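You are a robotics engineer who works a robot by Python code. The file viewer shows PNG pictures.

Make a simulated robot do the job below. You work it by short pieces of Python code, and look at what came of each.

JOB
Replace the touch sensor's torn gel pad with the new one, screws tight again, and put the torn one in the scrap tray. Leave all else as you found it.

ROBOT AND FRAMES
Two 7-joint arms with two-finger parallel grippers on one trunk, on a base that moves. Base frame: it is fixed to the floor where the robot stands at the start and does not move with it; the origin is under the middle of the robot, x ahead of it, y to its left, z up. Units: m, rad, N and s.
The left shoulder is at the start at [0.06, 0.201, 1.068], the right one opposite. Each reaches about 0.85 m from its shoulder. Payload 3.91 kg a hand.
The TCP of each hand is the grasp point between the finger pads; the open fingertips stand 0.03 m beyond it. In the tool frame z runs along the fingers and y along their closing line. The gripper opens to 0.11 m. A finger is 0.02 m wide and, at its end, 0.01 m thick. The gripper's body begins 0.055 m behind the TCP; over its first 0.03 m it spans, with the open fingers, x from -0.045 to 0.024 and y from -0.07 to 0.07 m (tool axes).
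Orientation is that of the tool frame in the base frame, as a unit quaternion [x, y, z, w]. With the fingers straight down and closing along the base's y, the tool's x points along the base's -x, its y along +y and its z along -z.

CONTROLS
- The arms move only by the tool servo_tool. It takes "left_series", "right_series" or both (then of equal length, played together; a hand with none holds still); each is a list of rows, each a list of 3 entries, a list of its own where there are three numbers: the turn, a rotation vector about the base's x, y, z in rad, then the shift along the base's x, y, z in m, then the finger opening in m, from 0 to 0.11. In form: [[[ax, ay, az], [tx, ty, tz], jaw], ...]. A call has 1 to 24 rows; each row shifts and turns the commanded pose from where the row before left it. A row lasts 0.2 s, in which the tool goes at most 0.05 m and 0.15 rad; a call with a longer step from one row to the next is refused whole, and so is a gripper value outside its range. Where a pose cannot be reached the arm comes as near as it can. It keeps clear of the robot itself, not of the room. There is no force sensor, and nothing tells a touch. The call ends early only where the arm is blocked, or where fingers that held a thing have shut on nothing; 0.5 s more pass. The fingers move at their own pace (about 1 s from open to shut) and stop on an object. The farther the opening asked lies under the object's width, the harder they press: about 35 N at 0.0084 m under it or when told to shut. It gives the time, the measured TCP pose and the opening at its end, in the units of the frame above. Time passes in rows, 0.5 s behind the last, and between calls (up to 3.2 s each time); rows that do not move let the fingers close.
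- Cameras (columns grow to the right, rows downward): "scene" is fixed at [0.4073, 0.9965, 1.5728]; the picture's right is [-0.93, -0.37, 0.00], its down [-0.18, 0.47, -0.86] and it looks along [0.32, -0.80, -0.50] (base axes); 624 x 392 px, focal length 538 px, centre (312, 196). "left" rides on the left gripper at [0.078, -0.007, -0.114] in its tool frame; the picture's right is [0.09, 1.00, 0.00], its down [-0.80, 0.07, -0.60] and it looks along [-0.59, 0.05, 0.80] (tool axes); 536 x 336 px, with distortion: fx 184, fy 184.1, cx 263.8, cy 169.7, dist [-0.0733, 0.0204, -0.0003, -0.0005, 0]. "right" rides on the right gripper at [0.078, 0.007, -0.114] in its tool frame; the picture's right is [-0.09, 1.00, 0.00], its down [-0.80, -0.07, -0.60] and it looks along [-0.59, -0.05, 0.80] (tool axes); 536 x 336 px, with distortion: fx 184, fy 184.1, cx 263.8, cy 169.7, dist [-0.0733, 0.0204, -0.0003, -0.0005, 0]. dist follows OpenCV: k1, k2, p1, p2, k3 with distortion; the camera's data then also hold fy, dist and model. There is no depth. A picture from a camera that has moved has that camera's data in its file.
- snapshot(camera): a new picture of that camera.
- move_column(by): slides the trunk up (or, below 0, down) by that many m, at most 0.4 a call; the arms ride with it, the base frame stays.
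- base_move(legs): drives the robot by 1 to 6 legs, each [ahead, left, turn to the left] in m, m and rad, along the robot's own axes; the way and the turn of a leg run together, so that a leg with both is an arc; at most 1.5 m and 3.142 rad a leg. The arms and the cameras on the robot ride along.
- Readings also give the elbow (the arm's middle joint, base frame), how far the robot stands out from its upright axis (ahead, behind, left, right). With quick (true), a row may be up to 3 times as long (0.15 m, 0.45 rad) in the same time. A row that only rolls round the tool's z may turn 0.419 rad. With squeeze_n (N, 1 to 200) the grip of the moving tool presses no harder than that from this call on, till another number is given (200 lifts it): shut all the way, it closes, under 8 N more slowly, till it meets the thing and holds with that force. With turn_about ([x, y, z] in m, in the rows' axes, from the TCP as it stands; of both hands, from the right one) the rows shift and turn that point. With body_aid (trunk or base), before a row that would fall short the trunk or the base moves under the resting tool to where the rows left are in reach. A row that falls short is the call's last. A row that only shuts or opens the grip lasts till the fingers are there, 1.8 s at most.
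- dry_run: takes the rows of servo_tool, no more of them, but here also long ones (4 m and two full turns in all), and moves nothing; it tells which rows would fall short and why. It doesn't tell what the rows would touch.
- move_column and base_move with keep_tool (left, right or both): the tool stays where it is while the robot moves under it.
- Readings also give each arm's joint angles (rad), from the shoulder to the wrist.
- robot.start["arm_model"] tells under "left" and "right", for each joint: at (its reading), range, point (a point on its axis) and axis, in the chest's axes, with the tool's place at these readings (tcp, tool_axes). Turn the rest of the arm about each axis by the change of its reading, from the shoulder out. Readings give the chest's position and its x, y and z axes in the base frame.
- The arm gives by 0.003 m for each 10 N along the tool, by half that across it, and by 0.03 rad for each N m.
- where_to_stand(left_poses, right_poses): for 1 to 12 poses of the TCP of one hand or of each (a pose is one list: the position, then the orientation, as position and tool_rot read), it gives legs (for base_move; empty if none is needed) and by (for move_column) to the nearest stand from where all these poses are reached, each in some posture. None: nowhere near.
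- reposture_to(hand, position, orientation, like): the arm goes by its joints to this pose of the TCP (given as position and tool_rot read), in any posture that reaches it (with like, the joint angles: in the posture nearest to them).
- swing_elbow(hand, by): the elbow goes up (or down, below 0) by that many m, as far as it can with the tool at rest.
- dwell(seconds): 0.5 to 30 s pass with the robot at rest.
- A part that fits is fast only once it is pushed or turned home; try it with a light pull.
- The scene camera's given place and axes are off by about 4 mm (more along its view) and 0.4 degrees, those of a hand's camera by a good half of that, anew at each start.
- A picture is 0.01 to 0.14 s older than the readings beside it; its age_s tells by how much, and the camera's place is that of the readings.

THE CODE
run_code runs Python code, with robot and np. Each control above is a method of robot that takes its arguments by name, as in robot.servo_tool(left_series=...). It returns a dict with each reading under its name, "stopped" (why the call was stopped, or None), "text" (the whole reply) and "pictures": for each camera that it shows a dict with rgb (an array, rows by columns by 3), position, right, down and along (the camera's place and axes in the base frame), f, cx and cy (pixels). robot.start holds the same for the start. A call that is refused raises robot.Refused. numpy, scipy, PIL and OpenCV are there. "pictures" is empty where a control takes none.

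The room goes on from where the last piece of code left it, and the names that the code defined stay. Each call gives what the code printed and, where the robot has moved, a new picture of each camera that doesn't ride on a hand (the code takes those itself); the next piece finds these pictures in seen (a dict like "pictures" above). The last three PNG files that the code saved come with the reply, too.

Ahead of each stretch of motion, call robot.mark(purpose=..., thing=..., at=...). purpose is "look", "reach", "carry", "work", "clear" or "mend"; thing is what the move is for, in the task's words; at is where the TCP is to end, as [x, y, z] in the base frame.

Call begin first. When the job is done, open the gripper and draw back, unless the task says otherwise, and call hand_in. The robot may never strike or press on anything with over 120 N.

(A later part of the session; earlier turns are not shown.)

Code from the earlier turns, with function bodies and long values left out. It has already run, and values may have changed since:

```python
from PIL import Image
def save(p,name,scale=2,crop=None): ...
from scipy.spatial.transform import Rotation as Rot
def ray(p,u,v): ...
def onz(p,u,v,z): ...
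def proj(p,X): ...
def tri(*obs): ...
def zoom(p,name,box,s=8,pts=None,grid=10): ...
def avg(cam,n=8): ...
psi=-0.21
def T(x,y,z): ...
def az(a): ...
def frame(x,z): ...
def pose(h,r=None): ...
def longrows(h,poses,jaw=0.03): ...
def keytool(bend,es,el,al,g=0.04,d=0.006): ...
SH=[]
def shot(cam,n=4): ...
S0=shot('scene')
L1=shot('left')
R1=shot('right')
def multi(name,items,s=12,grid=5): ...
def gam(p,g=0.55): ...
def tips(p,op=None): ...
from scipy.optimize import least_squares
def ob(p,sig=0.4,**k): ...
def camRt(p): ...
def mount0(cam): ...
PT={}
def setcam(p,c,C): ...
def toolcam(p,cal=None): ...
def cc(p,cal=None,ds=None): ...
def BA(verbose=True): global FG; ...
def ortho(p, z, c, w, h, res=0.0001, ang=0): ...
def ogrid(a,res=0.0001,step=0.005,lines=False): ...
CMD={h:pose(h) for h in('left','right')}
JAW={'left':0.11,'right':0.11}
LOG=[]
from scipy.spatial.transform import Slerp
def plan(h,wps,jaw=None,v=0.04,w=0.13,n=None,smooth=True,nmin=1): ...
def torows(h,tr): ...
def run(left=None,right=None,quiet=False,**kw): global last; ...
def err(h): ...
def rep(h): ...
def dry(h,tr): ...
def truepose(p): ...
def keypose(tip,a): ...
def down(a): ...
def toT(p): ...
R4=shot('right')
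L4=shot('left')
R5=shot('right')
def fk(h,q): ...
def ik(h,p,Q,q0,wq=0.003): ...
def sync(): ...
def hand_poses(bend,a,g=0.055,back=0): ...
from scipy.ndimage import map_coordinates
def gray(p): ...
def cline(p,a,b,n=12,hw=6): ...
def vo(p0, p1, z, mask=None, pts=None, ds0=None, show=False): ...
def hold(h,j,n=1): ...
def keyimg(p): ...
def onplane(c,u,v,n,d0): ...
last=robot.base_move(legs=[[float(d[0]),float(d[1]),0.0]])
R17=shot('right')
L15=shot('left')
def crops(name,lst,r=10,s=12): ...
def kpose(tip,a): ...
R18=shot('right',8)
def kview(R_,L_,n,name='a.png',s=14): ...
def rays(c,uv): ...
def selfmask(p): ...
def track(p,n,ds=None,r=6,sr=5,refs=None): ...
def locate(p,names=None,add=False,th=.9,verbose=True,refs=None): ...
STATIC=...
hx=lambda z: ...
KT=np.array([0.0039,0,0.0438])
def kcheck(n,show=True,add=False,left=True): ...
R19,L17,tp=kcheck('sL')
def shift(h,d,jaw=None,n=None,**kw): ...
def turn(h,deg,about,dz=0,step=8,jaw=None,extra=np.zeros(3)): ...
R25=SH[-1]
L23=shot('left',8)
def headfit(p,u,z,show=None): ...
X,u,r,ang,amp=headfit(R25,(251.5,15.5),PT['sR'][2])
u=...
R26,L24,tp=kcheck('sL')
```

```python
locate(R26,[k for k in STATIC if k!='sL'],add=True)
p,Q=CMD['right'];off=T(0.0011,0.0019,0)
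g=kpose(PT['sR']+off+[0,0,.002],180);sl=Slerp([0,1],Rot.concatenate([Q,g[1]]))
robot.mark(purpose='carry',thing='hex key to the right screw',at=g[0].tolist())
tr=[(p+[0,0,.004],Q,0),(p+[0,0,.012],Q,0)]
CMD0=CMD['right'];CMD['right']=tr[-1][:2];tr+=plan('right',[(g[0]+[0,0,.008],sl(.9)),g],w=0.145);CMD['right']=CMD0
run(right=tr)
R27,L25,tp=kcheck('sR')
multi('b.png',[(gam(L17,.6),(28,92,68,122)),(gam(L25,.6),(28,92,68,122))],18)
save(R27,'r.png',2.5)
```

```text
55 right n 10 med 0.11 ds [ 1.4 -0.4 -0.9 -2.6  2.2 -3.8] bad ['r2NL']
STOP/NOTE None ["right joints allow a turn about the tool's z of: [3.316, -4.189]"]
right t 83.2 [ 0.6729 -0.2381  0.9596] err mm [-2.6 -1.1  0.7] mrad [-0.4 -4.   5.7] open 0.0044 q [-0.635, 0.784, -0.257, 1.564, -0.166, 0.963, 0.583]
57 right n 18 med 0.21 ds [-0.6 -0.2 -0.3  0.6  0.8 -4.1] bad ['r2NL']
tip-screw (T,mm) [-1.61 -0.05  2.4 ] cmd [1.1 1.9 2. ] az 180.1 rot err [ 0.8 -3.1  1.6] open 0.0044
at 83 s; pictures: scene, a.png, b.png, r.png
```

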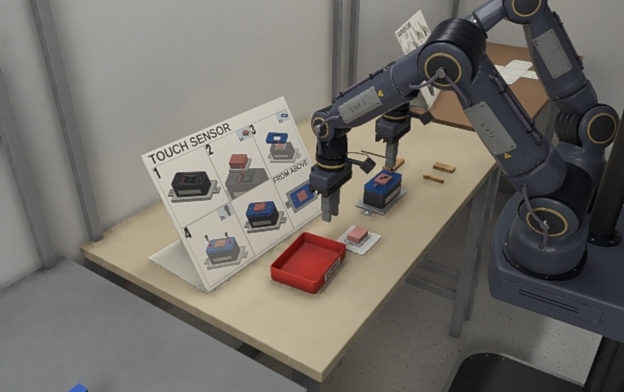

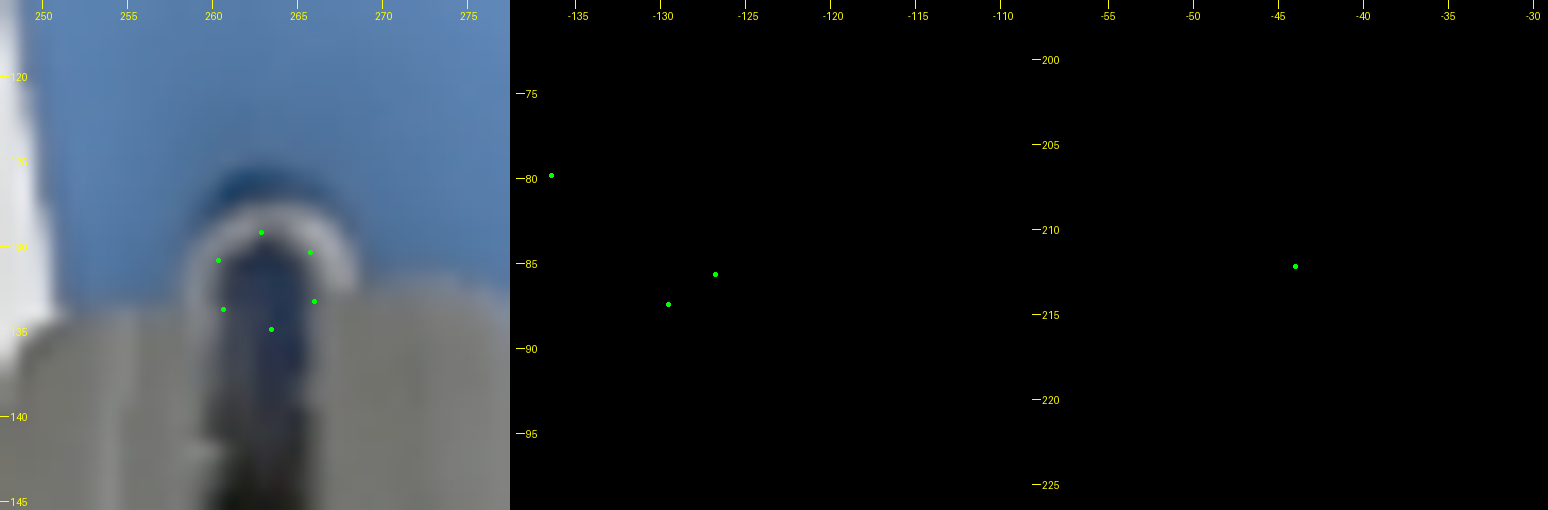

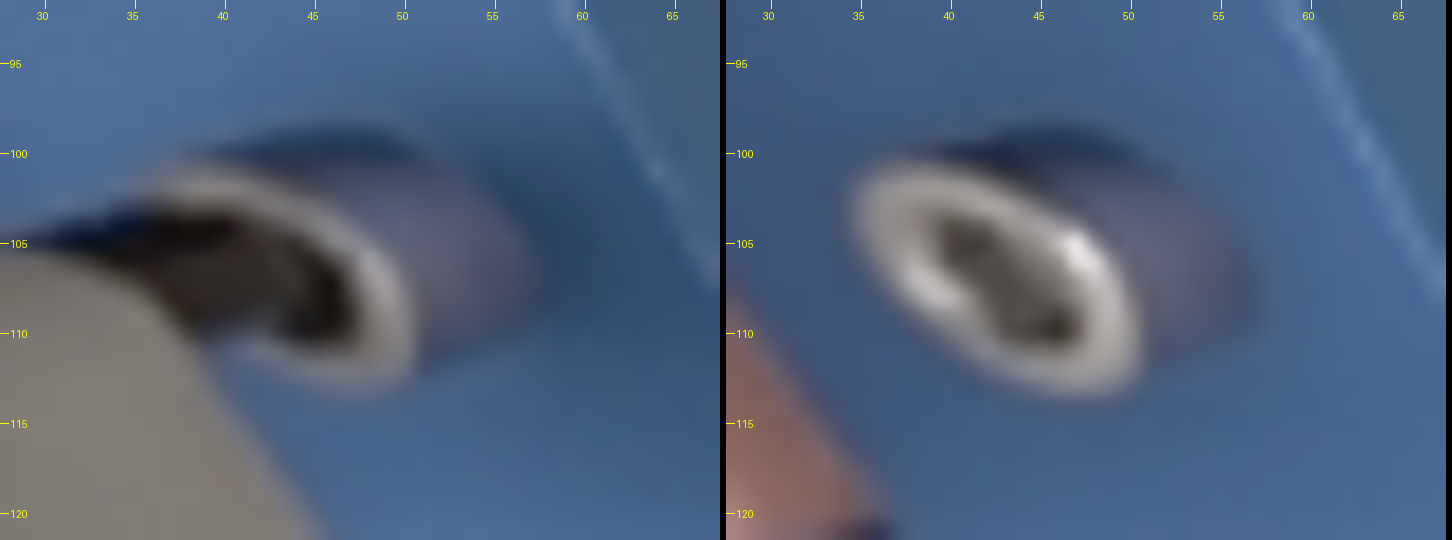

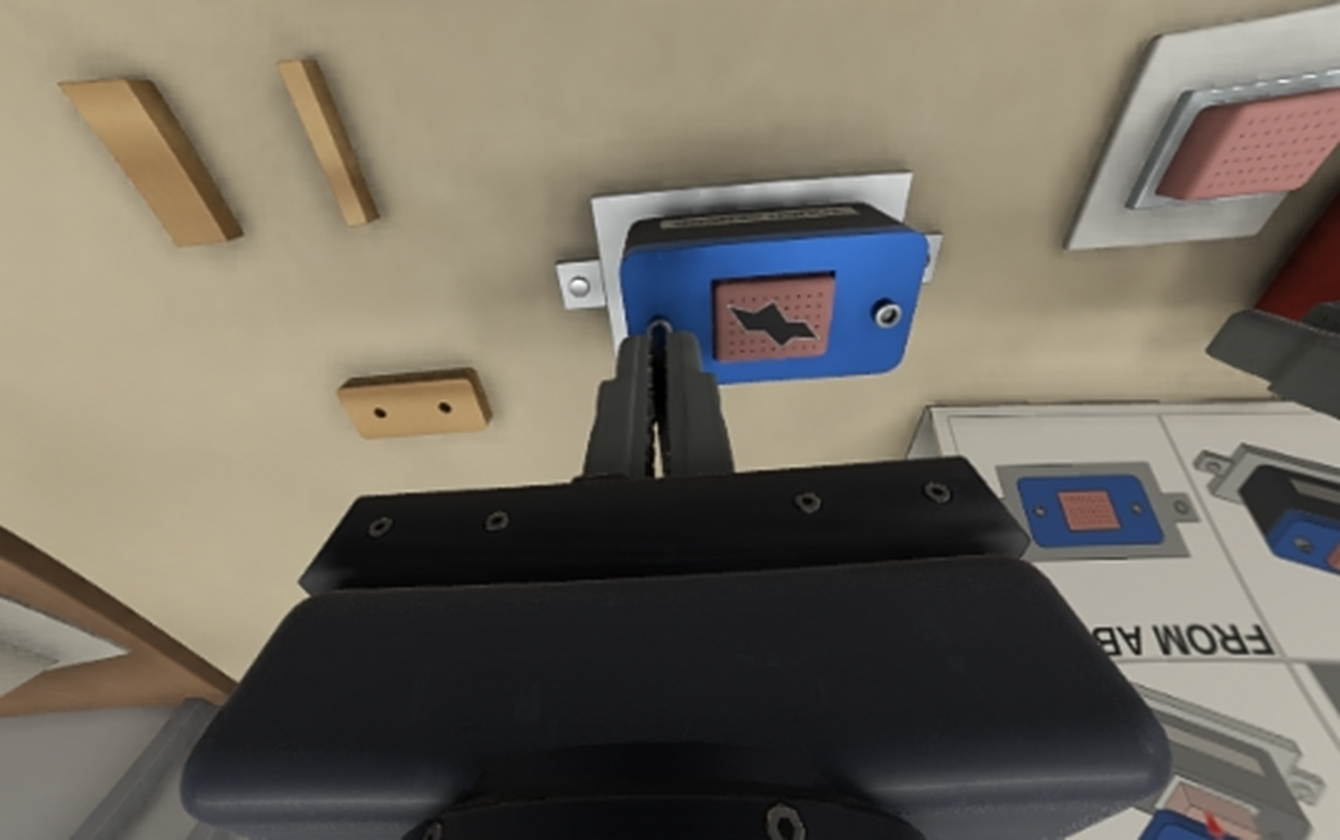

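```python
robot.mark(purpose='work',thing='right screw: seat the hex key and loosen',at=kpose(PT['sR']-[0,0,.003],180)[0].tolist())
shift('right',[1.6,0.05,-1.8])
R28,L26,tp=kcheck('sR')
e=toT(tp[0]+tp[1].apply(KT)-PT['sR'])*1000
if np.hypot(*e[:2])<0.8:
    p,Q=CMD['right'];p1=p-T(e[0]/1000,e[1]/1000,0)
    run(right=[(p1,Q,0),(p1-[0,0,.0015],Q,0),(p1-[0,0,.003],Q,0),(p1-[0,0,.0042+e[2]/1000],Q,0)])
    R28,L26,tp=kcheck('sR')
```

```text
STOP/NOTE None ["right joints allow a turn about the tool's z of: [3.316, -4.189]"]
right t 84.0 [ 0.6754 -0.2391  0.957 ] err mm [-1.7 -1.8 -0.1] mrad [-0.4 -4.   5.7] open 0.0044 q [-0.63, 0.789, -0.257, 1.559, -0.166, 0.962, 0.578]
59 right n 16 med 0.18 ds [-0.7 -0.6  1.1  1.9  1.5 -3. ] bad ['r2NL', 'r1NR']
tip-screw (T,mm) [ 0.98 -0.9   1.15] cmd [2.7  1.95 0.2 ] az 180.2 rot err [ 1.9 -2.1  2.7] open 0.0044
at 84 s; pictures: scene, a.png
```

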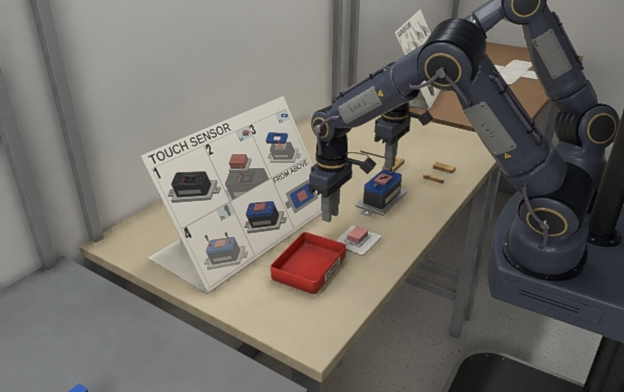

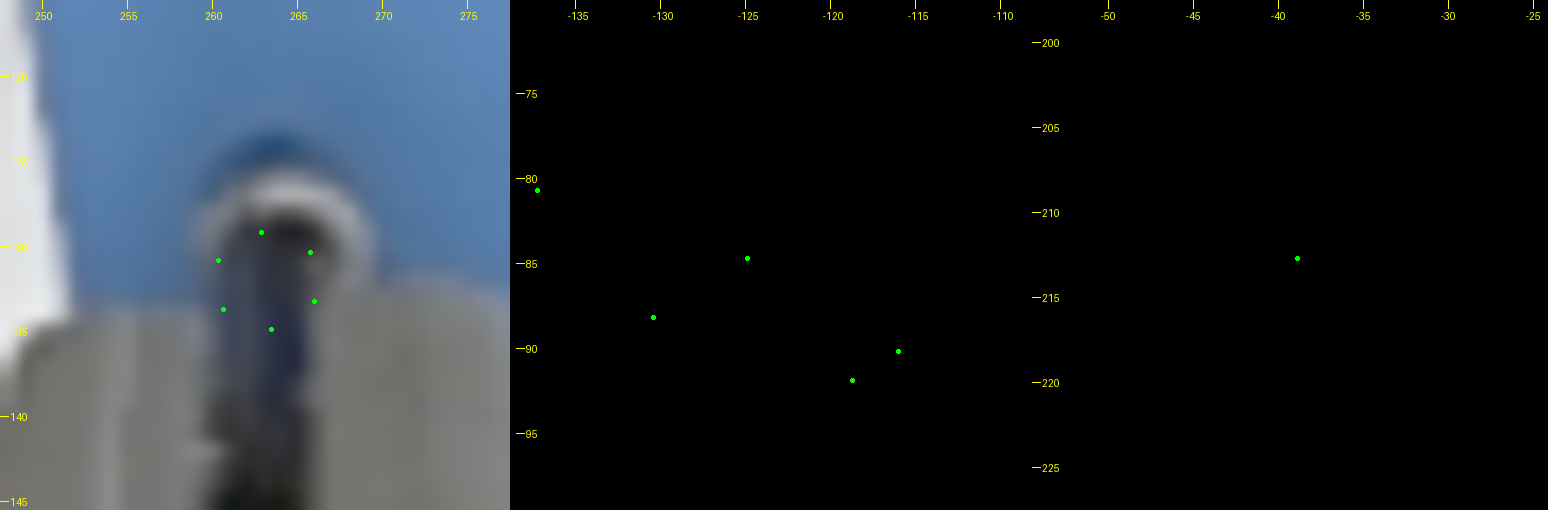

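```python
p,Q=CMD['right'];p1=p-T(e[0]/1000,e[1]/1000,0)*1.1
run(right=[(p1-[0,0,.0004],Q,0),(p1-[0,0,.0008],Q,0),(p1-[0,0,.002],Q,0),(p1-[0,0,.0036],Q,0)])
R29,L27,tp=kcheck('sR')
```

```text
STOP/NOTE None ["right joints allow a turn about the tool's z of: [3.316, -4.189]"]
right t 85.1 [ 0.6728 -0.239   0.9545] err mm [-3.5 -2.9  1. ] mrad [ 1.4 -6.2  3.7] open 0.0044 q [-0.63, 0.791, -0.257, 1.567, -0.166, 0.948, 0.581]
61 right n 17 med 0.18 ds [ 1.1  0.2  0.3  2.3  2.5 -0.6] bad ['r2NL', 'r1NR', 'shNR']
tip-screw (T,mm) [ 0.02 -0.03 -2.19] cmd [ 1.62  2.94 -3.4 ] az 180.2 rot err [ 4.4 -2.8  3.1] open 0.0044
at 85 s; pictures: scene, a.png
```

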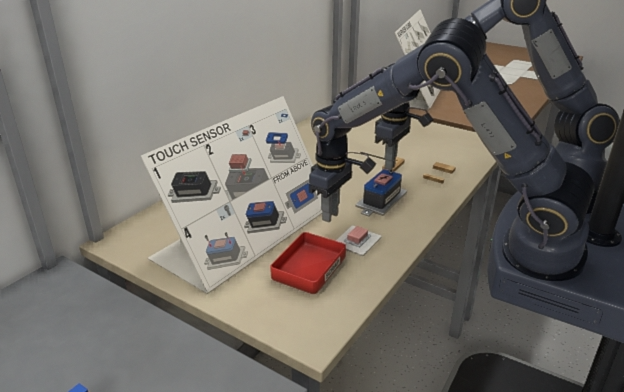

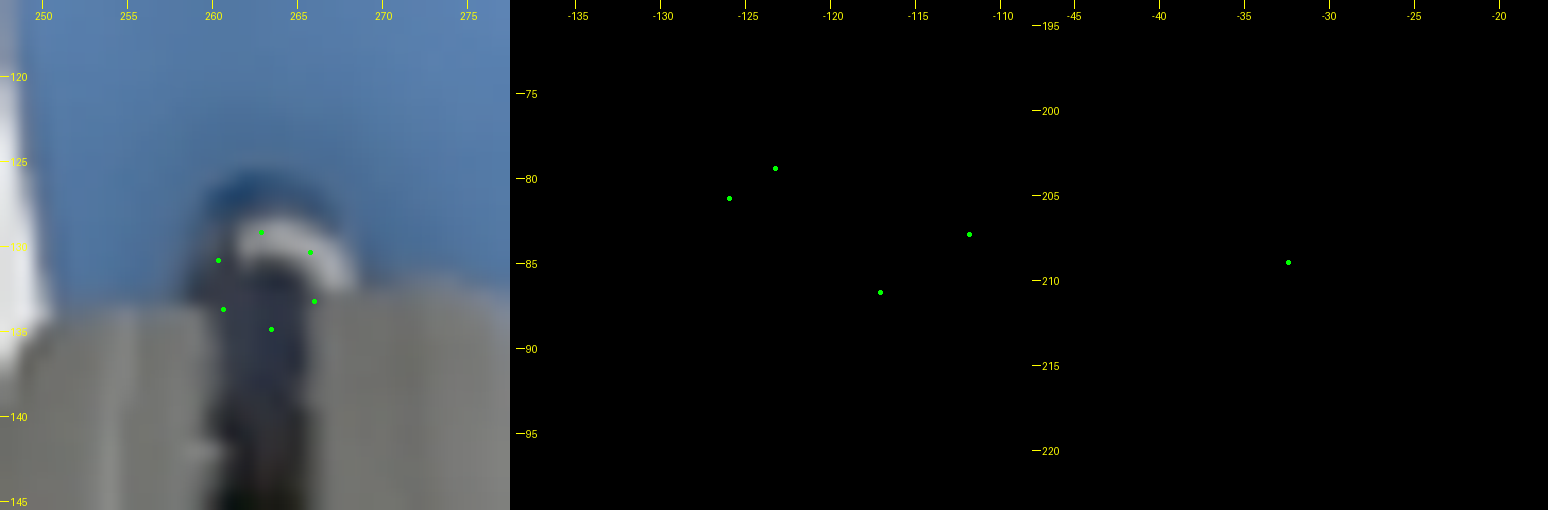

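```python
p,Q=CMD['right'];CMD['right']=(p-[0,0,.0012],Q);tr=[(*CMD['right'],0)]+turn('right',12,KT,step=6);CMD['right']=(p,Q)
run(right=tr,quiet=True);R30,_,tp=kcheck('sR',show=False)
run(right=turn('right',198,KT,step=15,dz=0.0005));R31,L28,tp=kcheck('sR',show=False)
multi('a.png',[(gam(p,.5),(248,120,278,192)) for p in(R29,R30,R31)],14);save(R31,'r.png',2.5)
```

```text
STOP/NOTE None ["right joints allow a turn about the tool's z of: [3.491, -3.84]"]
63 right n 15 med 0.14 ds [-1.5  0.2  0.4 -1.6  2.6 -0.9] bad ['shNR']
tip-screw (T,mm) [ 0.16  0.03 -2.65] cmd [ 1.62  2.94 -4.6 ] az 191.6 rot err [ 5.9 -6.3 -6.4] open 0.0044
STOP/NOTE None ["right joints allow a turn about the tool's z of: [6.283, -0.524]"]
right t 89.4 [ 0.6657 -0.2403  0.9541] err mm [-3.  -3.8  1.3] mrad [-0.3  2.   5.8] open 0.0044 q [-0.084, 0.843, 0.565, 1.592, -0.796, 1.152, -2.634]
65 right n 12 med 0.14 ds [ 1.   0.8  0.6  1.2  0.3 -3.7] bad ['tbNL', 'shNR']
tip-screw (T,mm) [ 0.14 -0.39 -2.29] cmd [ 1.62  2.94 -4.1 ] az 30.1 rot err [0.4 2.4 2.1] open 0.0044
at 89 s; pictures: scene, a.png, r.png
```

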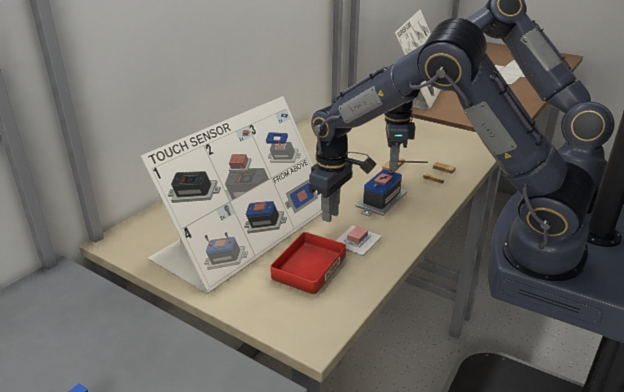

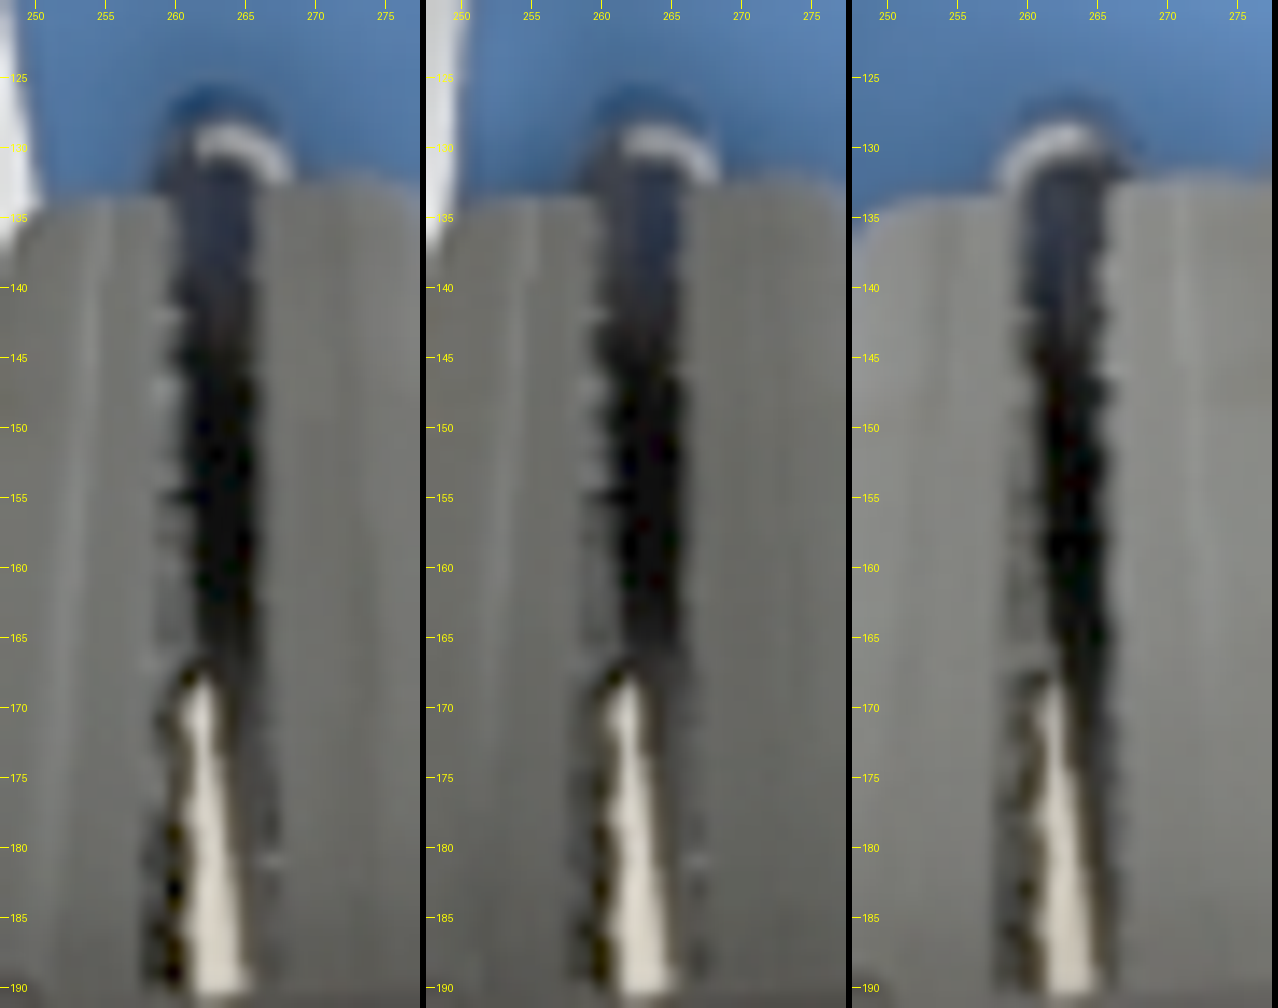

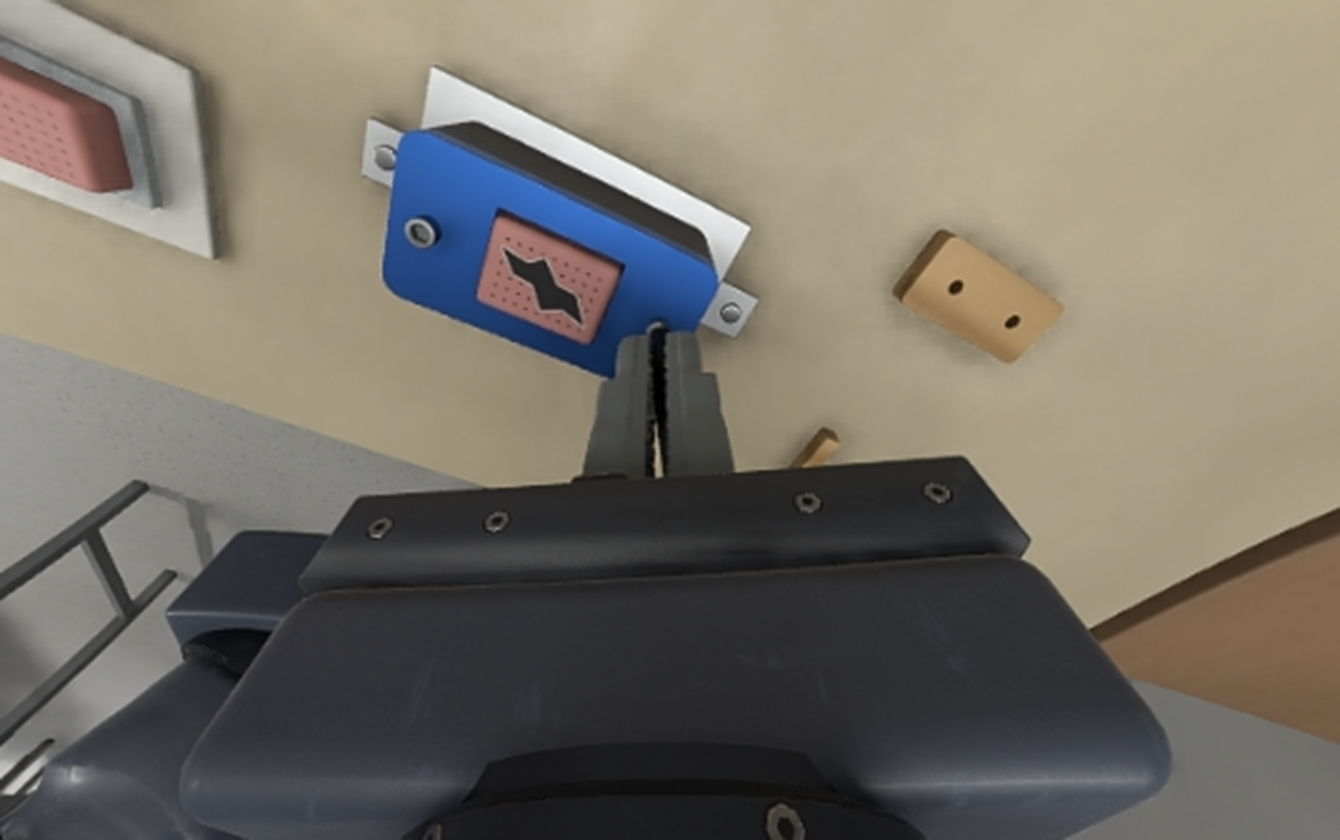

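```python
locate(R31,[k for k in STATIC if k not in('sR','sL')],add=True);locate(R27,[k for k in STATIC if k not in('sR','sL')],add=True)
STATIC=[k for k in STATIC if k not in('sR','sL')]
def chain(h,*segs):
    c0,j0=CMD[h],JAW[h];tr=[]
    for s in segs:
        t=s();tr+=t;CMD[h]=t[-1][:2];JAW[h]=t[-1][2]
    CMD[h],JAW[h]=c0,j0;return tr
def up(h,*dz): return [(CMD[h][0]+[0,0,d],CMD[h][1],JAW[h]) for d in dz]
PARK=(T(0.70,-0.46,0.96),down(190))
trR=chain('right',lambda:up('right',0,.004,.014),lambda:plan('right',[(PARK[0]+T(0,.2,.02),down(290)),PARK],w=0.145))
print(len(trR))
# probe the left roll range on the screws
for n in('sL','sR'):
    ps=[(PT[n]+[0,0,.03],down(a)) for a in(180,90,30,0,-15,90,180,270,330,360,375)]
    print(n,robot.dry_run(left_series=longrows('left',[CMD['left']]+ps,0.02),right_series=longrows('right',[PARK]*12,0))['text'])
```

```text
65 right n 12 med 0.14 ds [ 1.   0.8  0.6  1.2  0.3 -3.7] bad ['tbNL', 'shNR']
57 right n 17 med 0.21 ds [-0.6 -0.2 -0.3  0.6  0.7 -4. ] bad ['r2NL']
29
sL right hand would fall short: row 1, 2, 3, 4, 5, 6, 7, 8, 9, 10, 11, 12 (row 1: joint 7 at its end (1 is at the shoulder); short by 0.29 m and 2.217 rad; another posture of the arm reaches the last pose; with body_aid the robot looks for a place from which the rows are in reach)
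sR left hand would fall short: row 2, 3, 4, 5, 6, 7, 8, 9, 10, 11, 12 (row 2: the arm would meet the other arm; short by 0.033 m and 0.0 rad; the last pose is in reach with the trunk moved by -0.3 m; with body_aid the robot looks for a place from which the rows are in reach)
right hand would fall short: row 1, 2, 3, 4, 5, 6, 7, 8, 9, 10, 11, 12 (row 1: joint 7 at its end (1 is at the shoulder); short by 0.29 m and 2.217 rad; another posture of the arm reaches the last pose; with body_aid the robot looks for a place from which the rows are in reach)
at 89 s; pictures: scene
```

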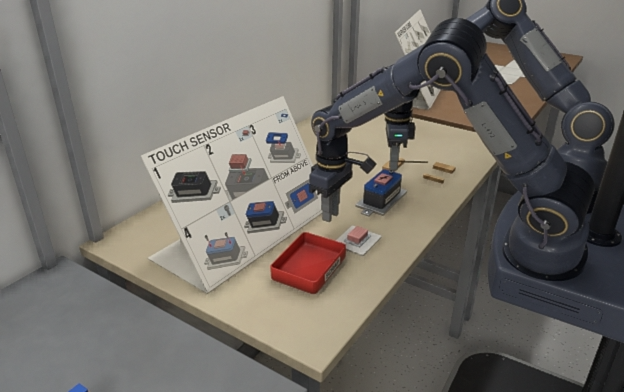

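```python
for a,b in(((233.2,52),(188.7,116.4)),((277.6,47.6),(237.2,112.1)),((280,107.7),(242.2,143.8))):
    X,e_=tri((cc(R25),*a),(cc(R18),*b));print(toT(X),e_)
print(PT['sL'],PT['sR'],toT(tri((cc(S0),283.5,96.5),(cc(R4),458,48))[0]))
robot.mark(purpose='clear',thing='hex key',at=PARK[0].tolist())
run(right=trR[:9],squeeze_n=15,quiet=True);assert last['right_opening']>0.004
gl=(PT['sL']+[0,0,.035],down(2));p,Q=CMD['left']
trL=plan('left',[((p+gl[0])/2+[0,0,.02],down(90)),gl],jaw=0.02,n=23)
trL+=trL[-1:]
rr=trR[9:];rr=rr+[rr[-1]]*(24-len(rr))
print(robot.dry_run(left_series=torows('left',trL),right_series=torows('right',rr))['text'])
robot.mark(purpose='reach',thing='left screw',at=(PT['sL']+[0,0,.026]).tolist())
run(left=trL,right=rr)
def lcheck(X,name='a.png',box=(225,95,305,185),pts=None,add=False,s=10):
    L_=shot('left',6);t,Q=locate(L_,add=add);tip=t+Q.apply([0,0,.03])
    e=toT(tip-X)*1000;a=np.degrees(np.arctan2(*toT(Q.apply([1,0,0]))[1::-1]))%360
    print('tips-target (T,mm)',e.round(2),'cmd',(toT(CMD['left'][0]+CMD['left'][1].apply([0,0,.03])-X)*1000).round(2),'az %.1f'%a,'rot err',(toT((Q*CMD['left'][1].inv()).as_rotvec())*1000).round(1),'open',last['left_opening'])
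    if name: zoom(gam(L_,.65),name,box,s,proj(cc(L_),np.array([X]+(pts or []))),grid=5)
    return L_,e,(t,Q)
L29,e,tp=lcheck(PT['sL'],add=True);save(L29,'l.png',2.5)
```

```text
[ 0.7095 -0.0771  0.8894] [0.0155, 0.0155]
[ 0.6955 -0.0528  0.8565] [0.0197, 0.0197]
[ 0.6973 -0.0292  0.9381] [0.0107, 0.0107]
[ 0.6883 -0.1537  0.9132] [ 0.6702 -0.2378  0.9131] [0.9413 0.049  1.1138]
STOP/NOTE None ["right joints allow a turn about the tool's z of: [6.283, -1.047]"]
every row is in reach
STOP/NOTE None ["left joints allow a turn about the tool's z of: [0.873, -6.283]", "right joints allow a turn about the tool's z of: [4.363, -2.967]"]
left t 97.4 [ 0.6868 -0.1541  0.9482] err mm [-1.5 -0.4 -0. ] mrad [ 2.3  3.8 -3.1] open 0.0204 q [0.037, 0.792, 0.574, 1.642, -0.81, 1.129, -2.248]
right t 97.4 [ 0.5882 -0.5978  0.9606] err mm [-0.5 -2.   0.6] mrad [4.  1.9 5.5] open 0.0049 q [0.195, 0.435, -0.195, 1.653, -0.297, 0.955, -0.346]
67 left n 10 med 0.23 ds [ 1.5 -0.8  0.5 -2.9  0.2 -0.5] bad ['shNR']
tips-target (T,mm) [ 0.09 -1.18  5.45] cmd [0. 0. 5.] az 1.8 rot err [-1.4  3.8 -3.7] open 0.0204
at 97 s; pictures: scene, a.png, l.png
```

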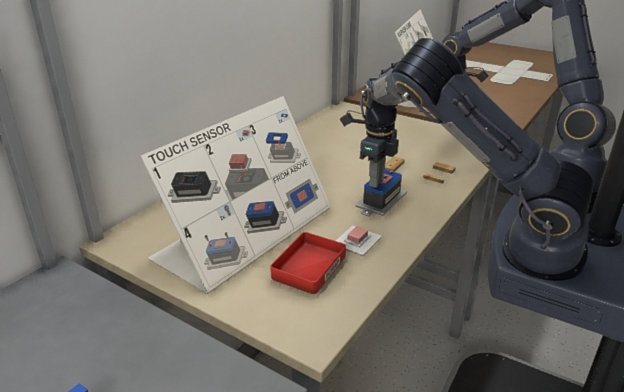

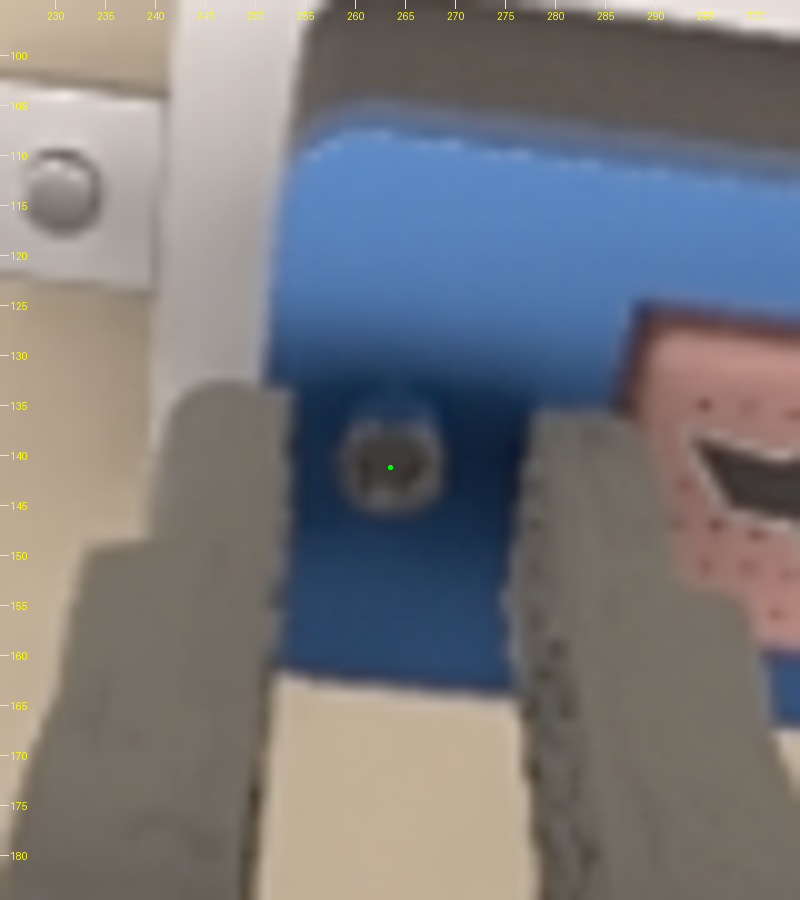

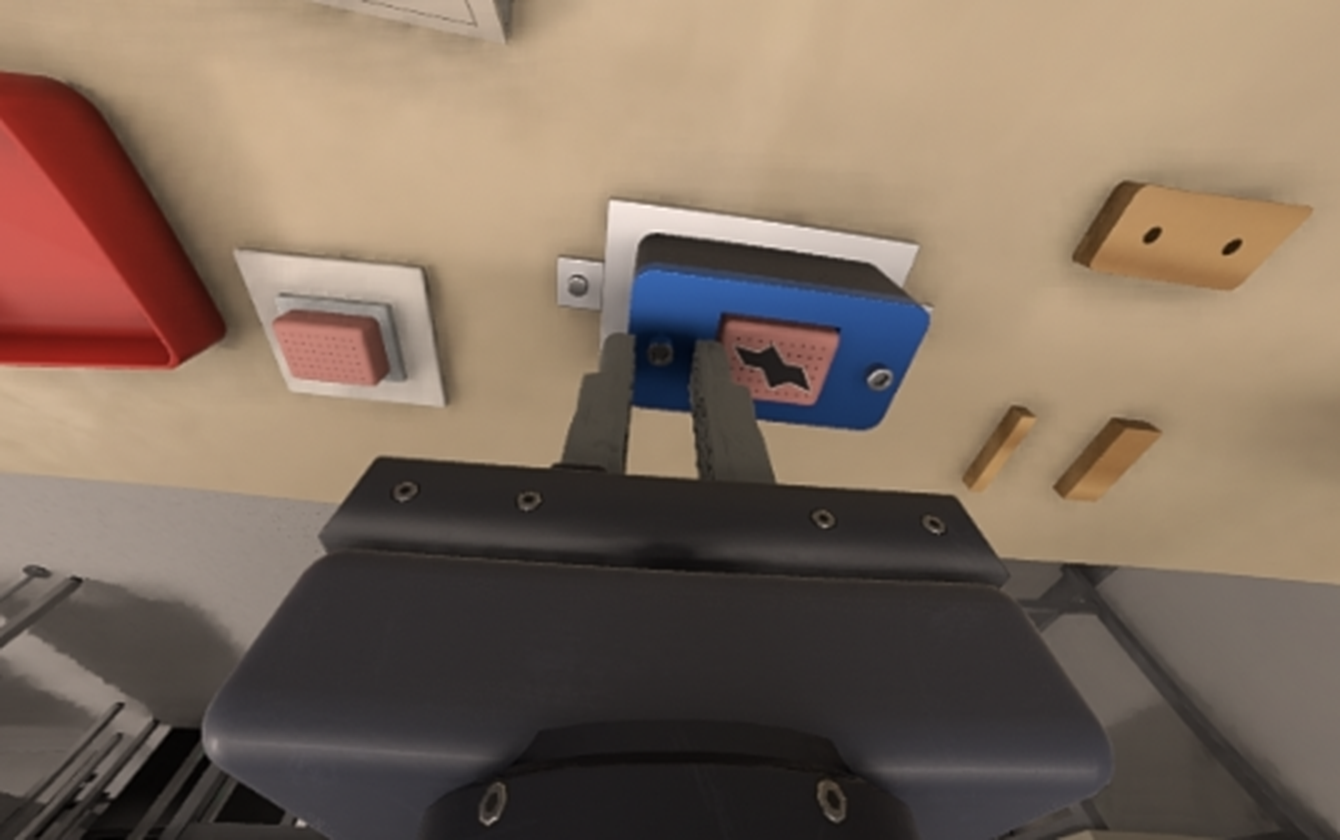

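```python
for a,b in(((R25,277.6,47.6),(R18,188.7,116.4)),((R25,280,107.7),(R18,237.2,112.1)),((L29,287.7,124.4),(R18,242.2,143.8))):
    X,e_=tri((cc(a[0]),*a[1:]),(cc(b[0]),*b[1:]));print(toT(X),e_)
shift('left',[0,1.0,-9.9],jaw=0.015,n=3)
L30,e,tp=lcheck(PT['sL'])
```

```text
[ 0.6884 -0.0727  0.9075] [0.0001, 0.0001]
[ 0.6888 -0.027   0.9072] [0.0002, 0.0002]
[ 0.7219 -0.0272  0.9074] [0.0003, 0.0003]
STOP/NOTE None ["left joints allow a turn about the tool's z of: [0.873, -6.283]"]
left t 98.3 [ 0.6877 -0.1544  0.9394] err mm [-0.8 -1.7  1.1] mrad [-5.8  2.5 -3.1] open 0.0173 q [0.045, 0.805, 0.567, 1.653, -0.822, 1.1, -2.243]
68 left n 10 med 0.18 ds [ 1.5  0.1  0.2 -3.1 -0.7 -0.8] bad ['shNR']
tips-target (T,mm) [ 0.99 -0.7  -3.66] cmd [-0.   1.  -4.9] az 1.8 rot err [-9.1 -0.1 -4. ] open 0.0173
at 98 s; pictures: scene, a.png
```

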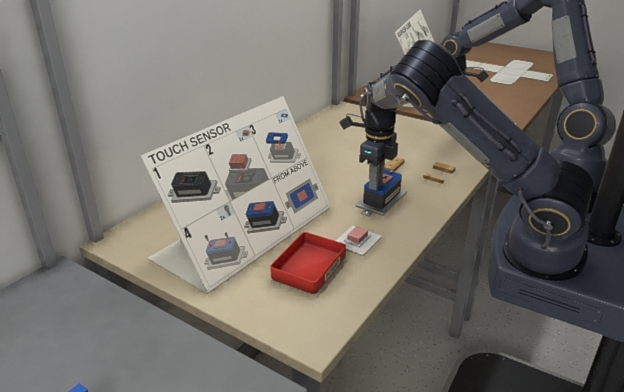

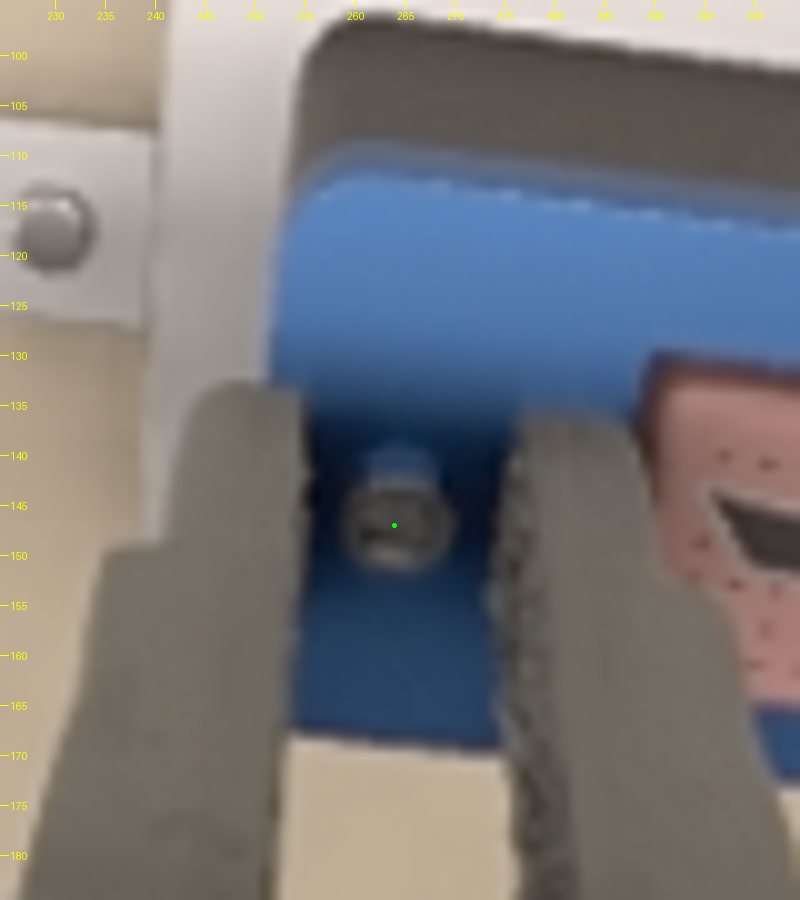

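```python
TIP=np.array([0,0,.03])
robot.mark(purpose='work',thing='left screw: spin it out',at=(PT['sL']+[0,0,.03]).tolist())
p,Q=CMD['left'];p1=p+T(-.001,.0007,-.0008)
run(left=[(p1,Q,0.015),(p1,Q,0.0)],squeeze_n=20)
L31,e,tp=lcheck(PT['sL'],'b.png')
assert 0.008<last['left_opening']<0.011
for d in(88,90):
    run(left=turn('left',d,TIP,dz=0.00025,step=22.5));L32,e,tp=lcheck(PT['sL'])
```

```text
STOP/NOTE None ["left joints allow a turn about the tool's z of: [0.873, -6.283]"]
left t 99.3 [ 0.6874 -0.1539  0.9394] err mm [-0.3 -2.1  1.9] mrad [-4.3 -3.6 -5.1] open 0.0089 q [0.044, 0.801, 0.564, 1.658, -0.826, 1.098, -2.241]
69 left n 11 med 0.18 ds [ 1.4  0.2  0.2 -1.5 -0.4 -0.5] bad ['shNR']
tips-target (T,mm) [ 0.68 -0.06 -3.66] cmd [-1.   1.7 -5.7] az 1.7 rot err [-4.9 -5.2 -5.6] open 0.0089
STOP/NOTE None ["left joints allow a turn about the tool's z of: [2.443, -5.061]"]
left t 100.5 [ 0.6875 -0.154   0.9395] err mm [-0.2 -2.2  1.7] mrad [ -4.  -11.   -5.4] open 0.0087 q [-0.159, 0.735, 0.265, 1.663, -0.62, 0.981, -0.846]
70 left n 3 med 0.06 ds [ 0.7  1.1  0.9  0.3 -0.3 -0.3] bad []
tips-target (T,mm) [ 0.13  0.74 -2.81] cmd [-1.    1.7  -5.45] az 89.7 rot err [ -1.3 -11.8  -5.7] open 0.0087
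STOP/NOTE None ["left joints allow a turn about the tool's z of: [4.014, -3.491]"]
left t 101.7 [ 0.6872 -0.1539  0.9396] err mm [-0.5 -2.1  1.6] mrad [-2.2 -1.8 -4.5] open 0.0089 q [-0.415, 0.724, -0.098, 1.656, -0.337, 0.908, 0.517]
71 left n 14 med 0.19 ds [-0.2  0.7  0.2 -2.1 -1.1 -1.2] bad []
tips-target (T,mm) [-1.28  0.14 -3.4 ] cmd [-1.   1.7 -5.2] az 179.7 rot err [-3.6 -3.7 -5.7] open 0.0089
at 102 s; pictures: scene, b.png, a.png
```

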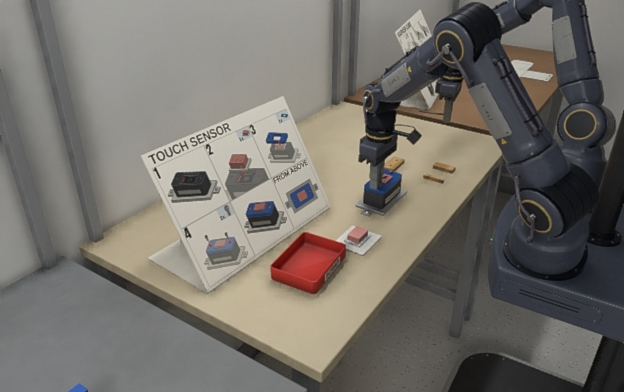

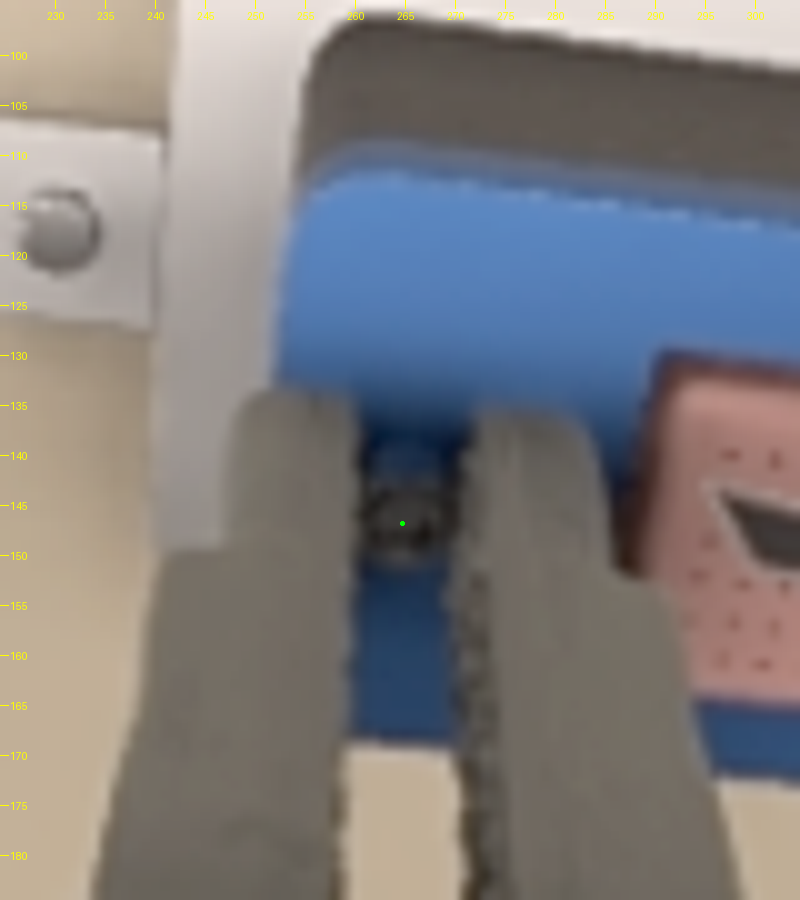

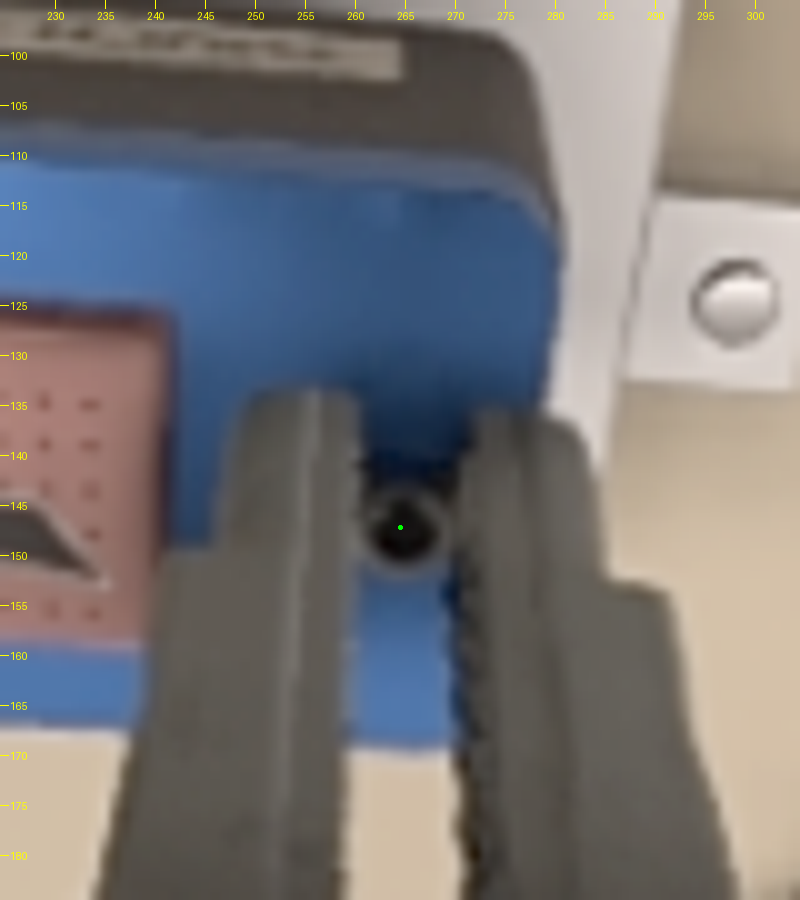

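```python
run(left=turn('left',90,TIP,dz=0.0012,step=22.5));L33,e,tp=lcheck(PT['sL'],'b.png')
L33['rgb']=avg('left',12)['rgb']
u=proj(cc(L33),PT['sR'])[0];print(u);X,u,r,ang,amp=headfit(L33,u,PT['sR'][2]+.0005);print(u,r,ang,amp)
Image.fromarray(ogrid(ortho(cc(L33),X[2],X,0.014,0.014,res=0.00002,ang=psi),0.00002,0.001)).save('b.png')
run(left=turn('left',92,TIP,dz=0.001,step=23));L34,e,tp=lcheck(PT['sL'])
```

```text
STOP/NOTE None ["left joints allow a turn about the tool's z of: [5.585, -1.92]"]
left t 102.9 [ 0.6877 -0.1546  0.9397] err mm [ 0.  -2.8  0.5] mrad [-2.5  3.1 -3.8] open 0.0089 q [-0.686, 0.784, -0.49, 1.651, 0.01, 0.878, 1.822]
72 left n 4 med 0.04 ds [ 0.6  0.1 -0.2  0.  -0.   0.1] bad []
tips-target (T,mm) [ 0.08 -0.9  -3.73] cmd [-1.   1.7 -4. ] az 269.8 rot err [-3.1  2.5 -3.8] open 0.0089
[276.9186  29.0975]
[276.9343  30.0747] 0.004463124289934068 55.8020403141651 4.75310132038375
STOP/NOTE None ["left joints allow a turn about the tool's z of: [6.283, -0.349]"]
left t 104.4 [ 0.6876 -0.1538  0.9401] err mm [-0.1 -2.  -0.1] mrad [-4.3 -3.6  0.8] open 0.0089 q [-0.988, 0.997, -1.005, 1.658, 0.557, 0.967, 3.016]
73 left n 11 med 0.28 ds [ 1.9  0.4  0.1 -3.3 -1.7 -1.1] bad ['shNR']
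tips-target (T,mm) [ 1.34  0.34 -3.  ] cmd [-1.   1.7 -3. ] az 2.0 rot err [-6.3 -6.8 -0.2] open 0.0089
at 104 s; pictures: scene, b.png, a.png
```

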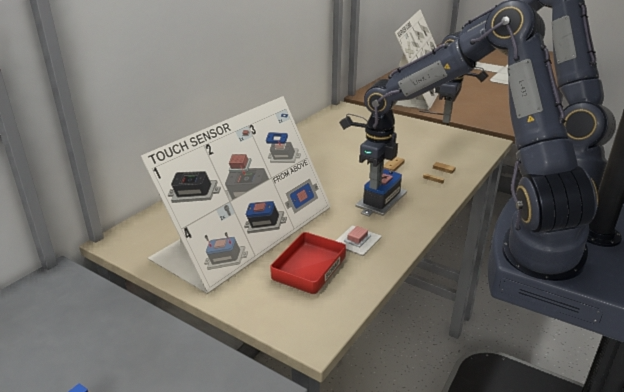

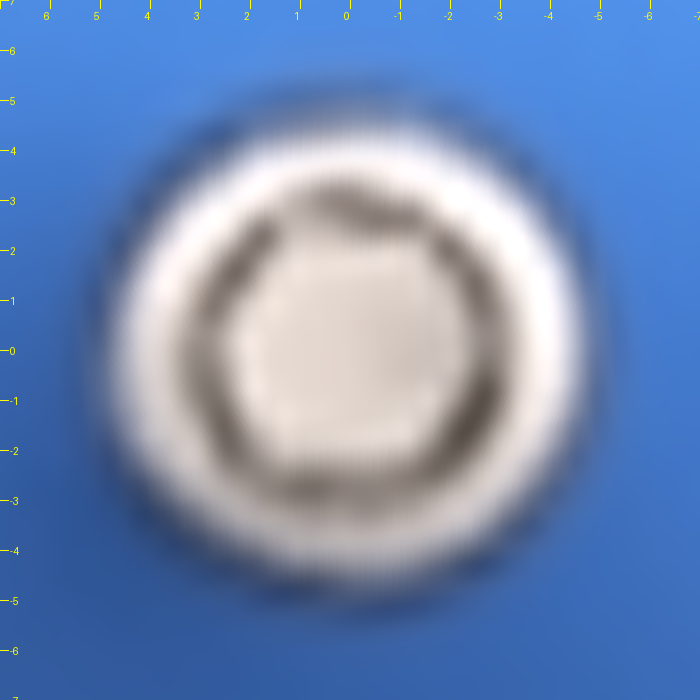

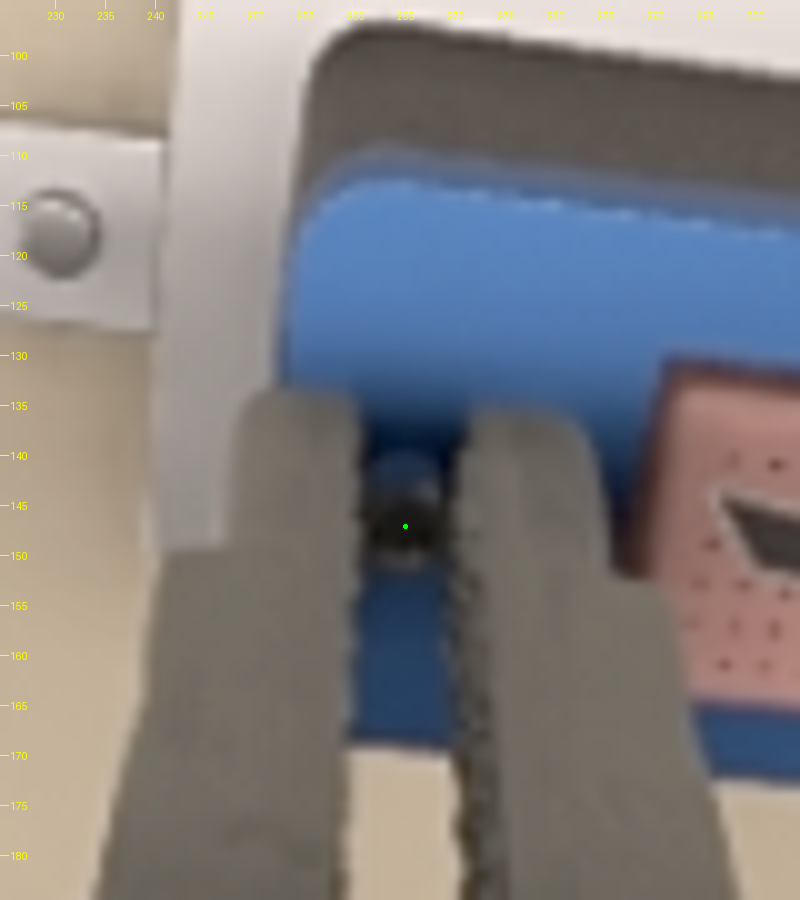

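```python
import builtins
def run(left=None,right=None,quiet=False,**kw):
    global last
    tr={h:t for h,t in(('left',left),('right',right)) if t}
    N=max(len(t) for t in tr.values())
    for h in tr: tr[h]=tr[h]+[tr[h][-1]]*(N-len(tr[h]))
    for i in range(0,N,24):
        last=robot.servo_tool(**{h+'_series':torows(h,tr[h][i:i+24]) for h in tr},**kw)
        for h in tr:
            e=tr[h][i:i+24][-1];CMD[h]=(e[0],e[1]);JAW[h]=e[2]
        LOG.append((dict(CMD),{k:v for k,v in last.items() if k!='pictures'}))
        extra=[l for l in last['text'].split('\n') if not l.startswith(('t:','left_','right_','trunk travel','robot x','stands out','chest','left joints allow','right joints allow'))]
        if last['stopped'] or extra: print('STOP/NOTE',last['stopped'],extra)
        if last['stopped']: break
    if not quiet:
        for h in tr: rep(h)
    if last['stopped']: raise RuntimeError('stopped')
def windback(deg,dz,op=0.015,extra=np.zeros(3)):
    run(left=chain('left',lambda:hold('left',op),lambda:turn('left',deg,TIP,dz=dz,step=22.6,extra=extra),lambda:hold('left',op)),quiet=True)
windback(-360,0.0,extra=T(-.0003,0,0))
L35,e,tp=lcheck(PT['sL'],'b.png')
run(left=chain('left',lambda:hold('left',0.0),lambda:turn('left',358,TIP,dz=0.002,step=22.6)),quiet=True)
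L36,e,tp=lcheck(PT['sL']);print(last['right_opening'])
```

```text
74 left n 11 med 0.19 ds [ 0.8  0.4  0.6 -2.4 -0.6 -0.6] bad ['shNR']
tips-target (T,mm) [-0.17  1.05 -2.71] cmd [-1.3  1.7 -3. ] az 1.4 rot err [-0.5  1.2 -9.7] open 0.015
75 left n 11 med 0.31 ds [ 2.   0.9  1.8 -3.3 -0.5 -1.6] bad ['shNR']
tips-target (T,mm) [-0.07  0.28 -2.02] cmd [-1.3  1.7 -1. ] az 0.2 rot err [-7.1 -1.6  4. ] open 0.0087
0.0049
at 113 s; pictures: scene, b.png, a.png
```

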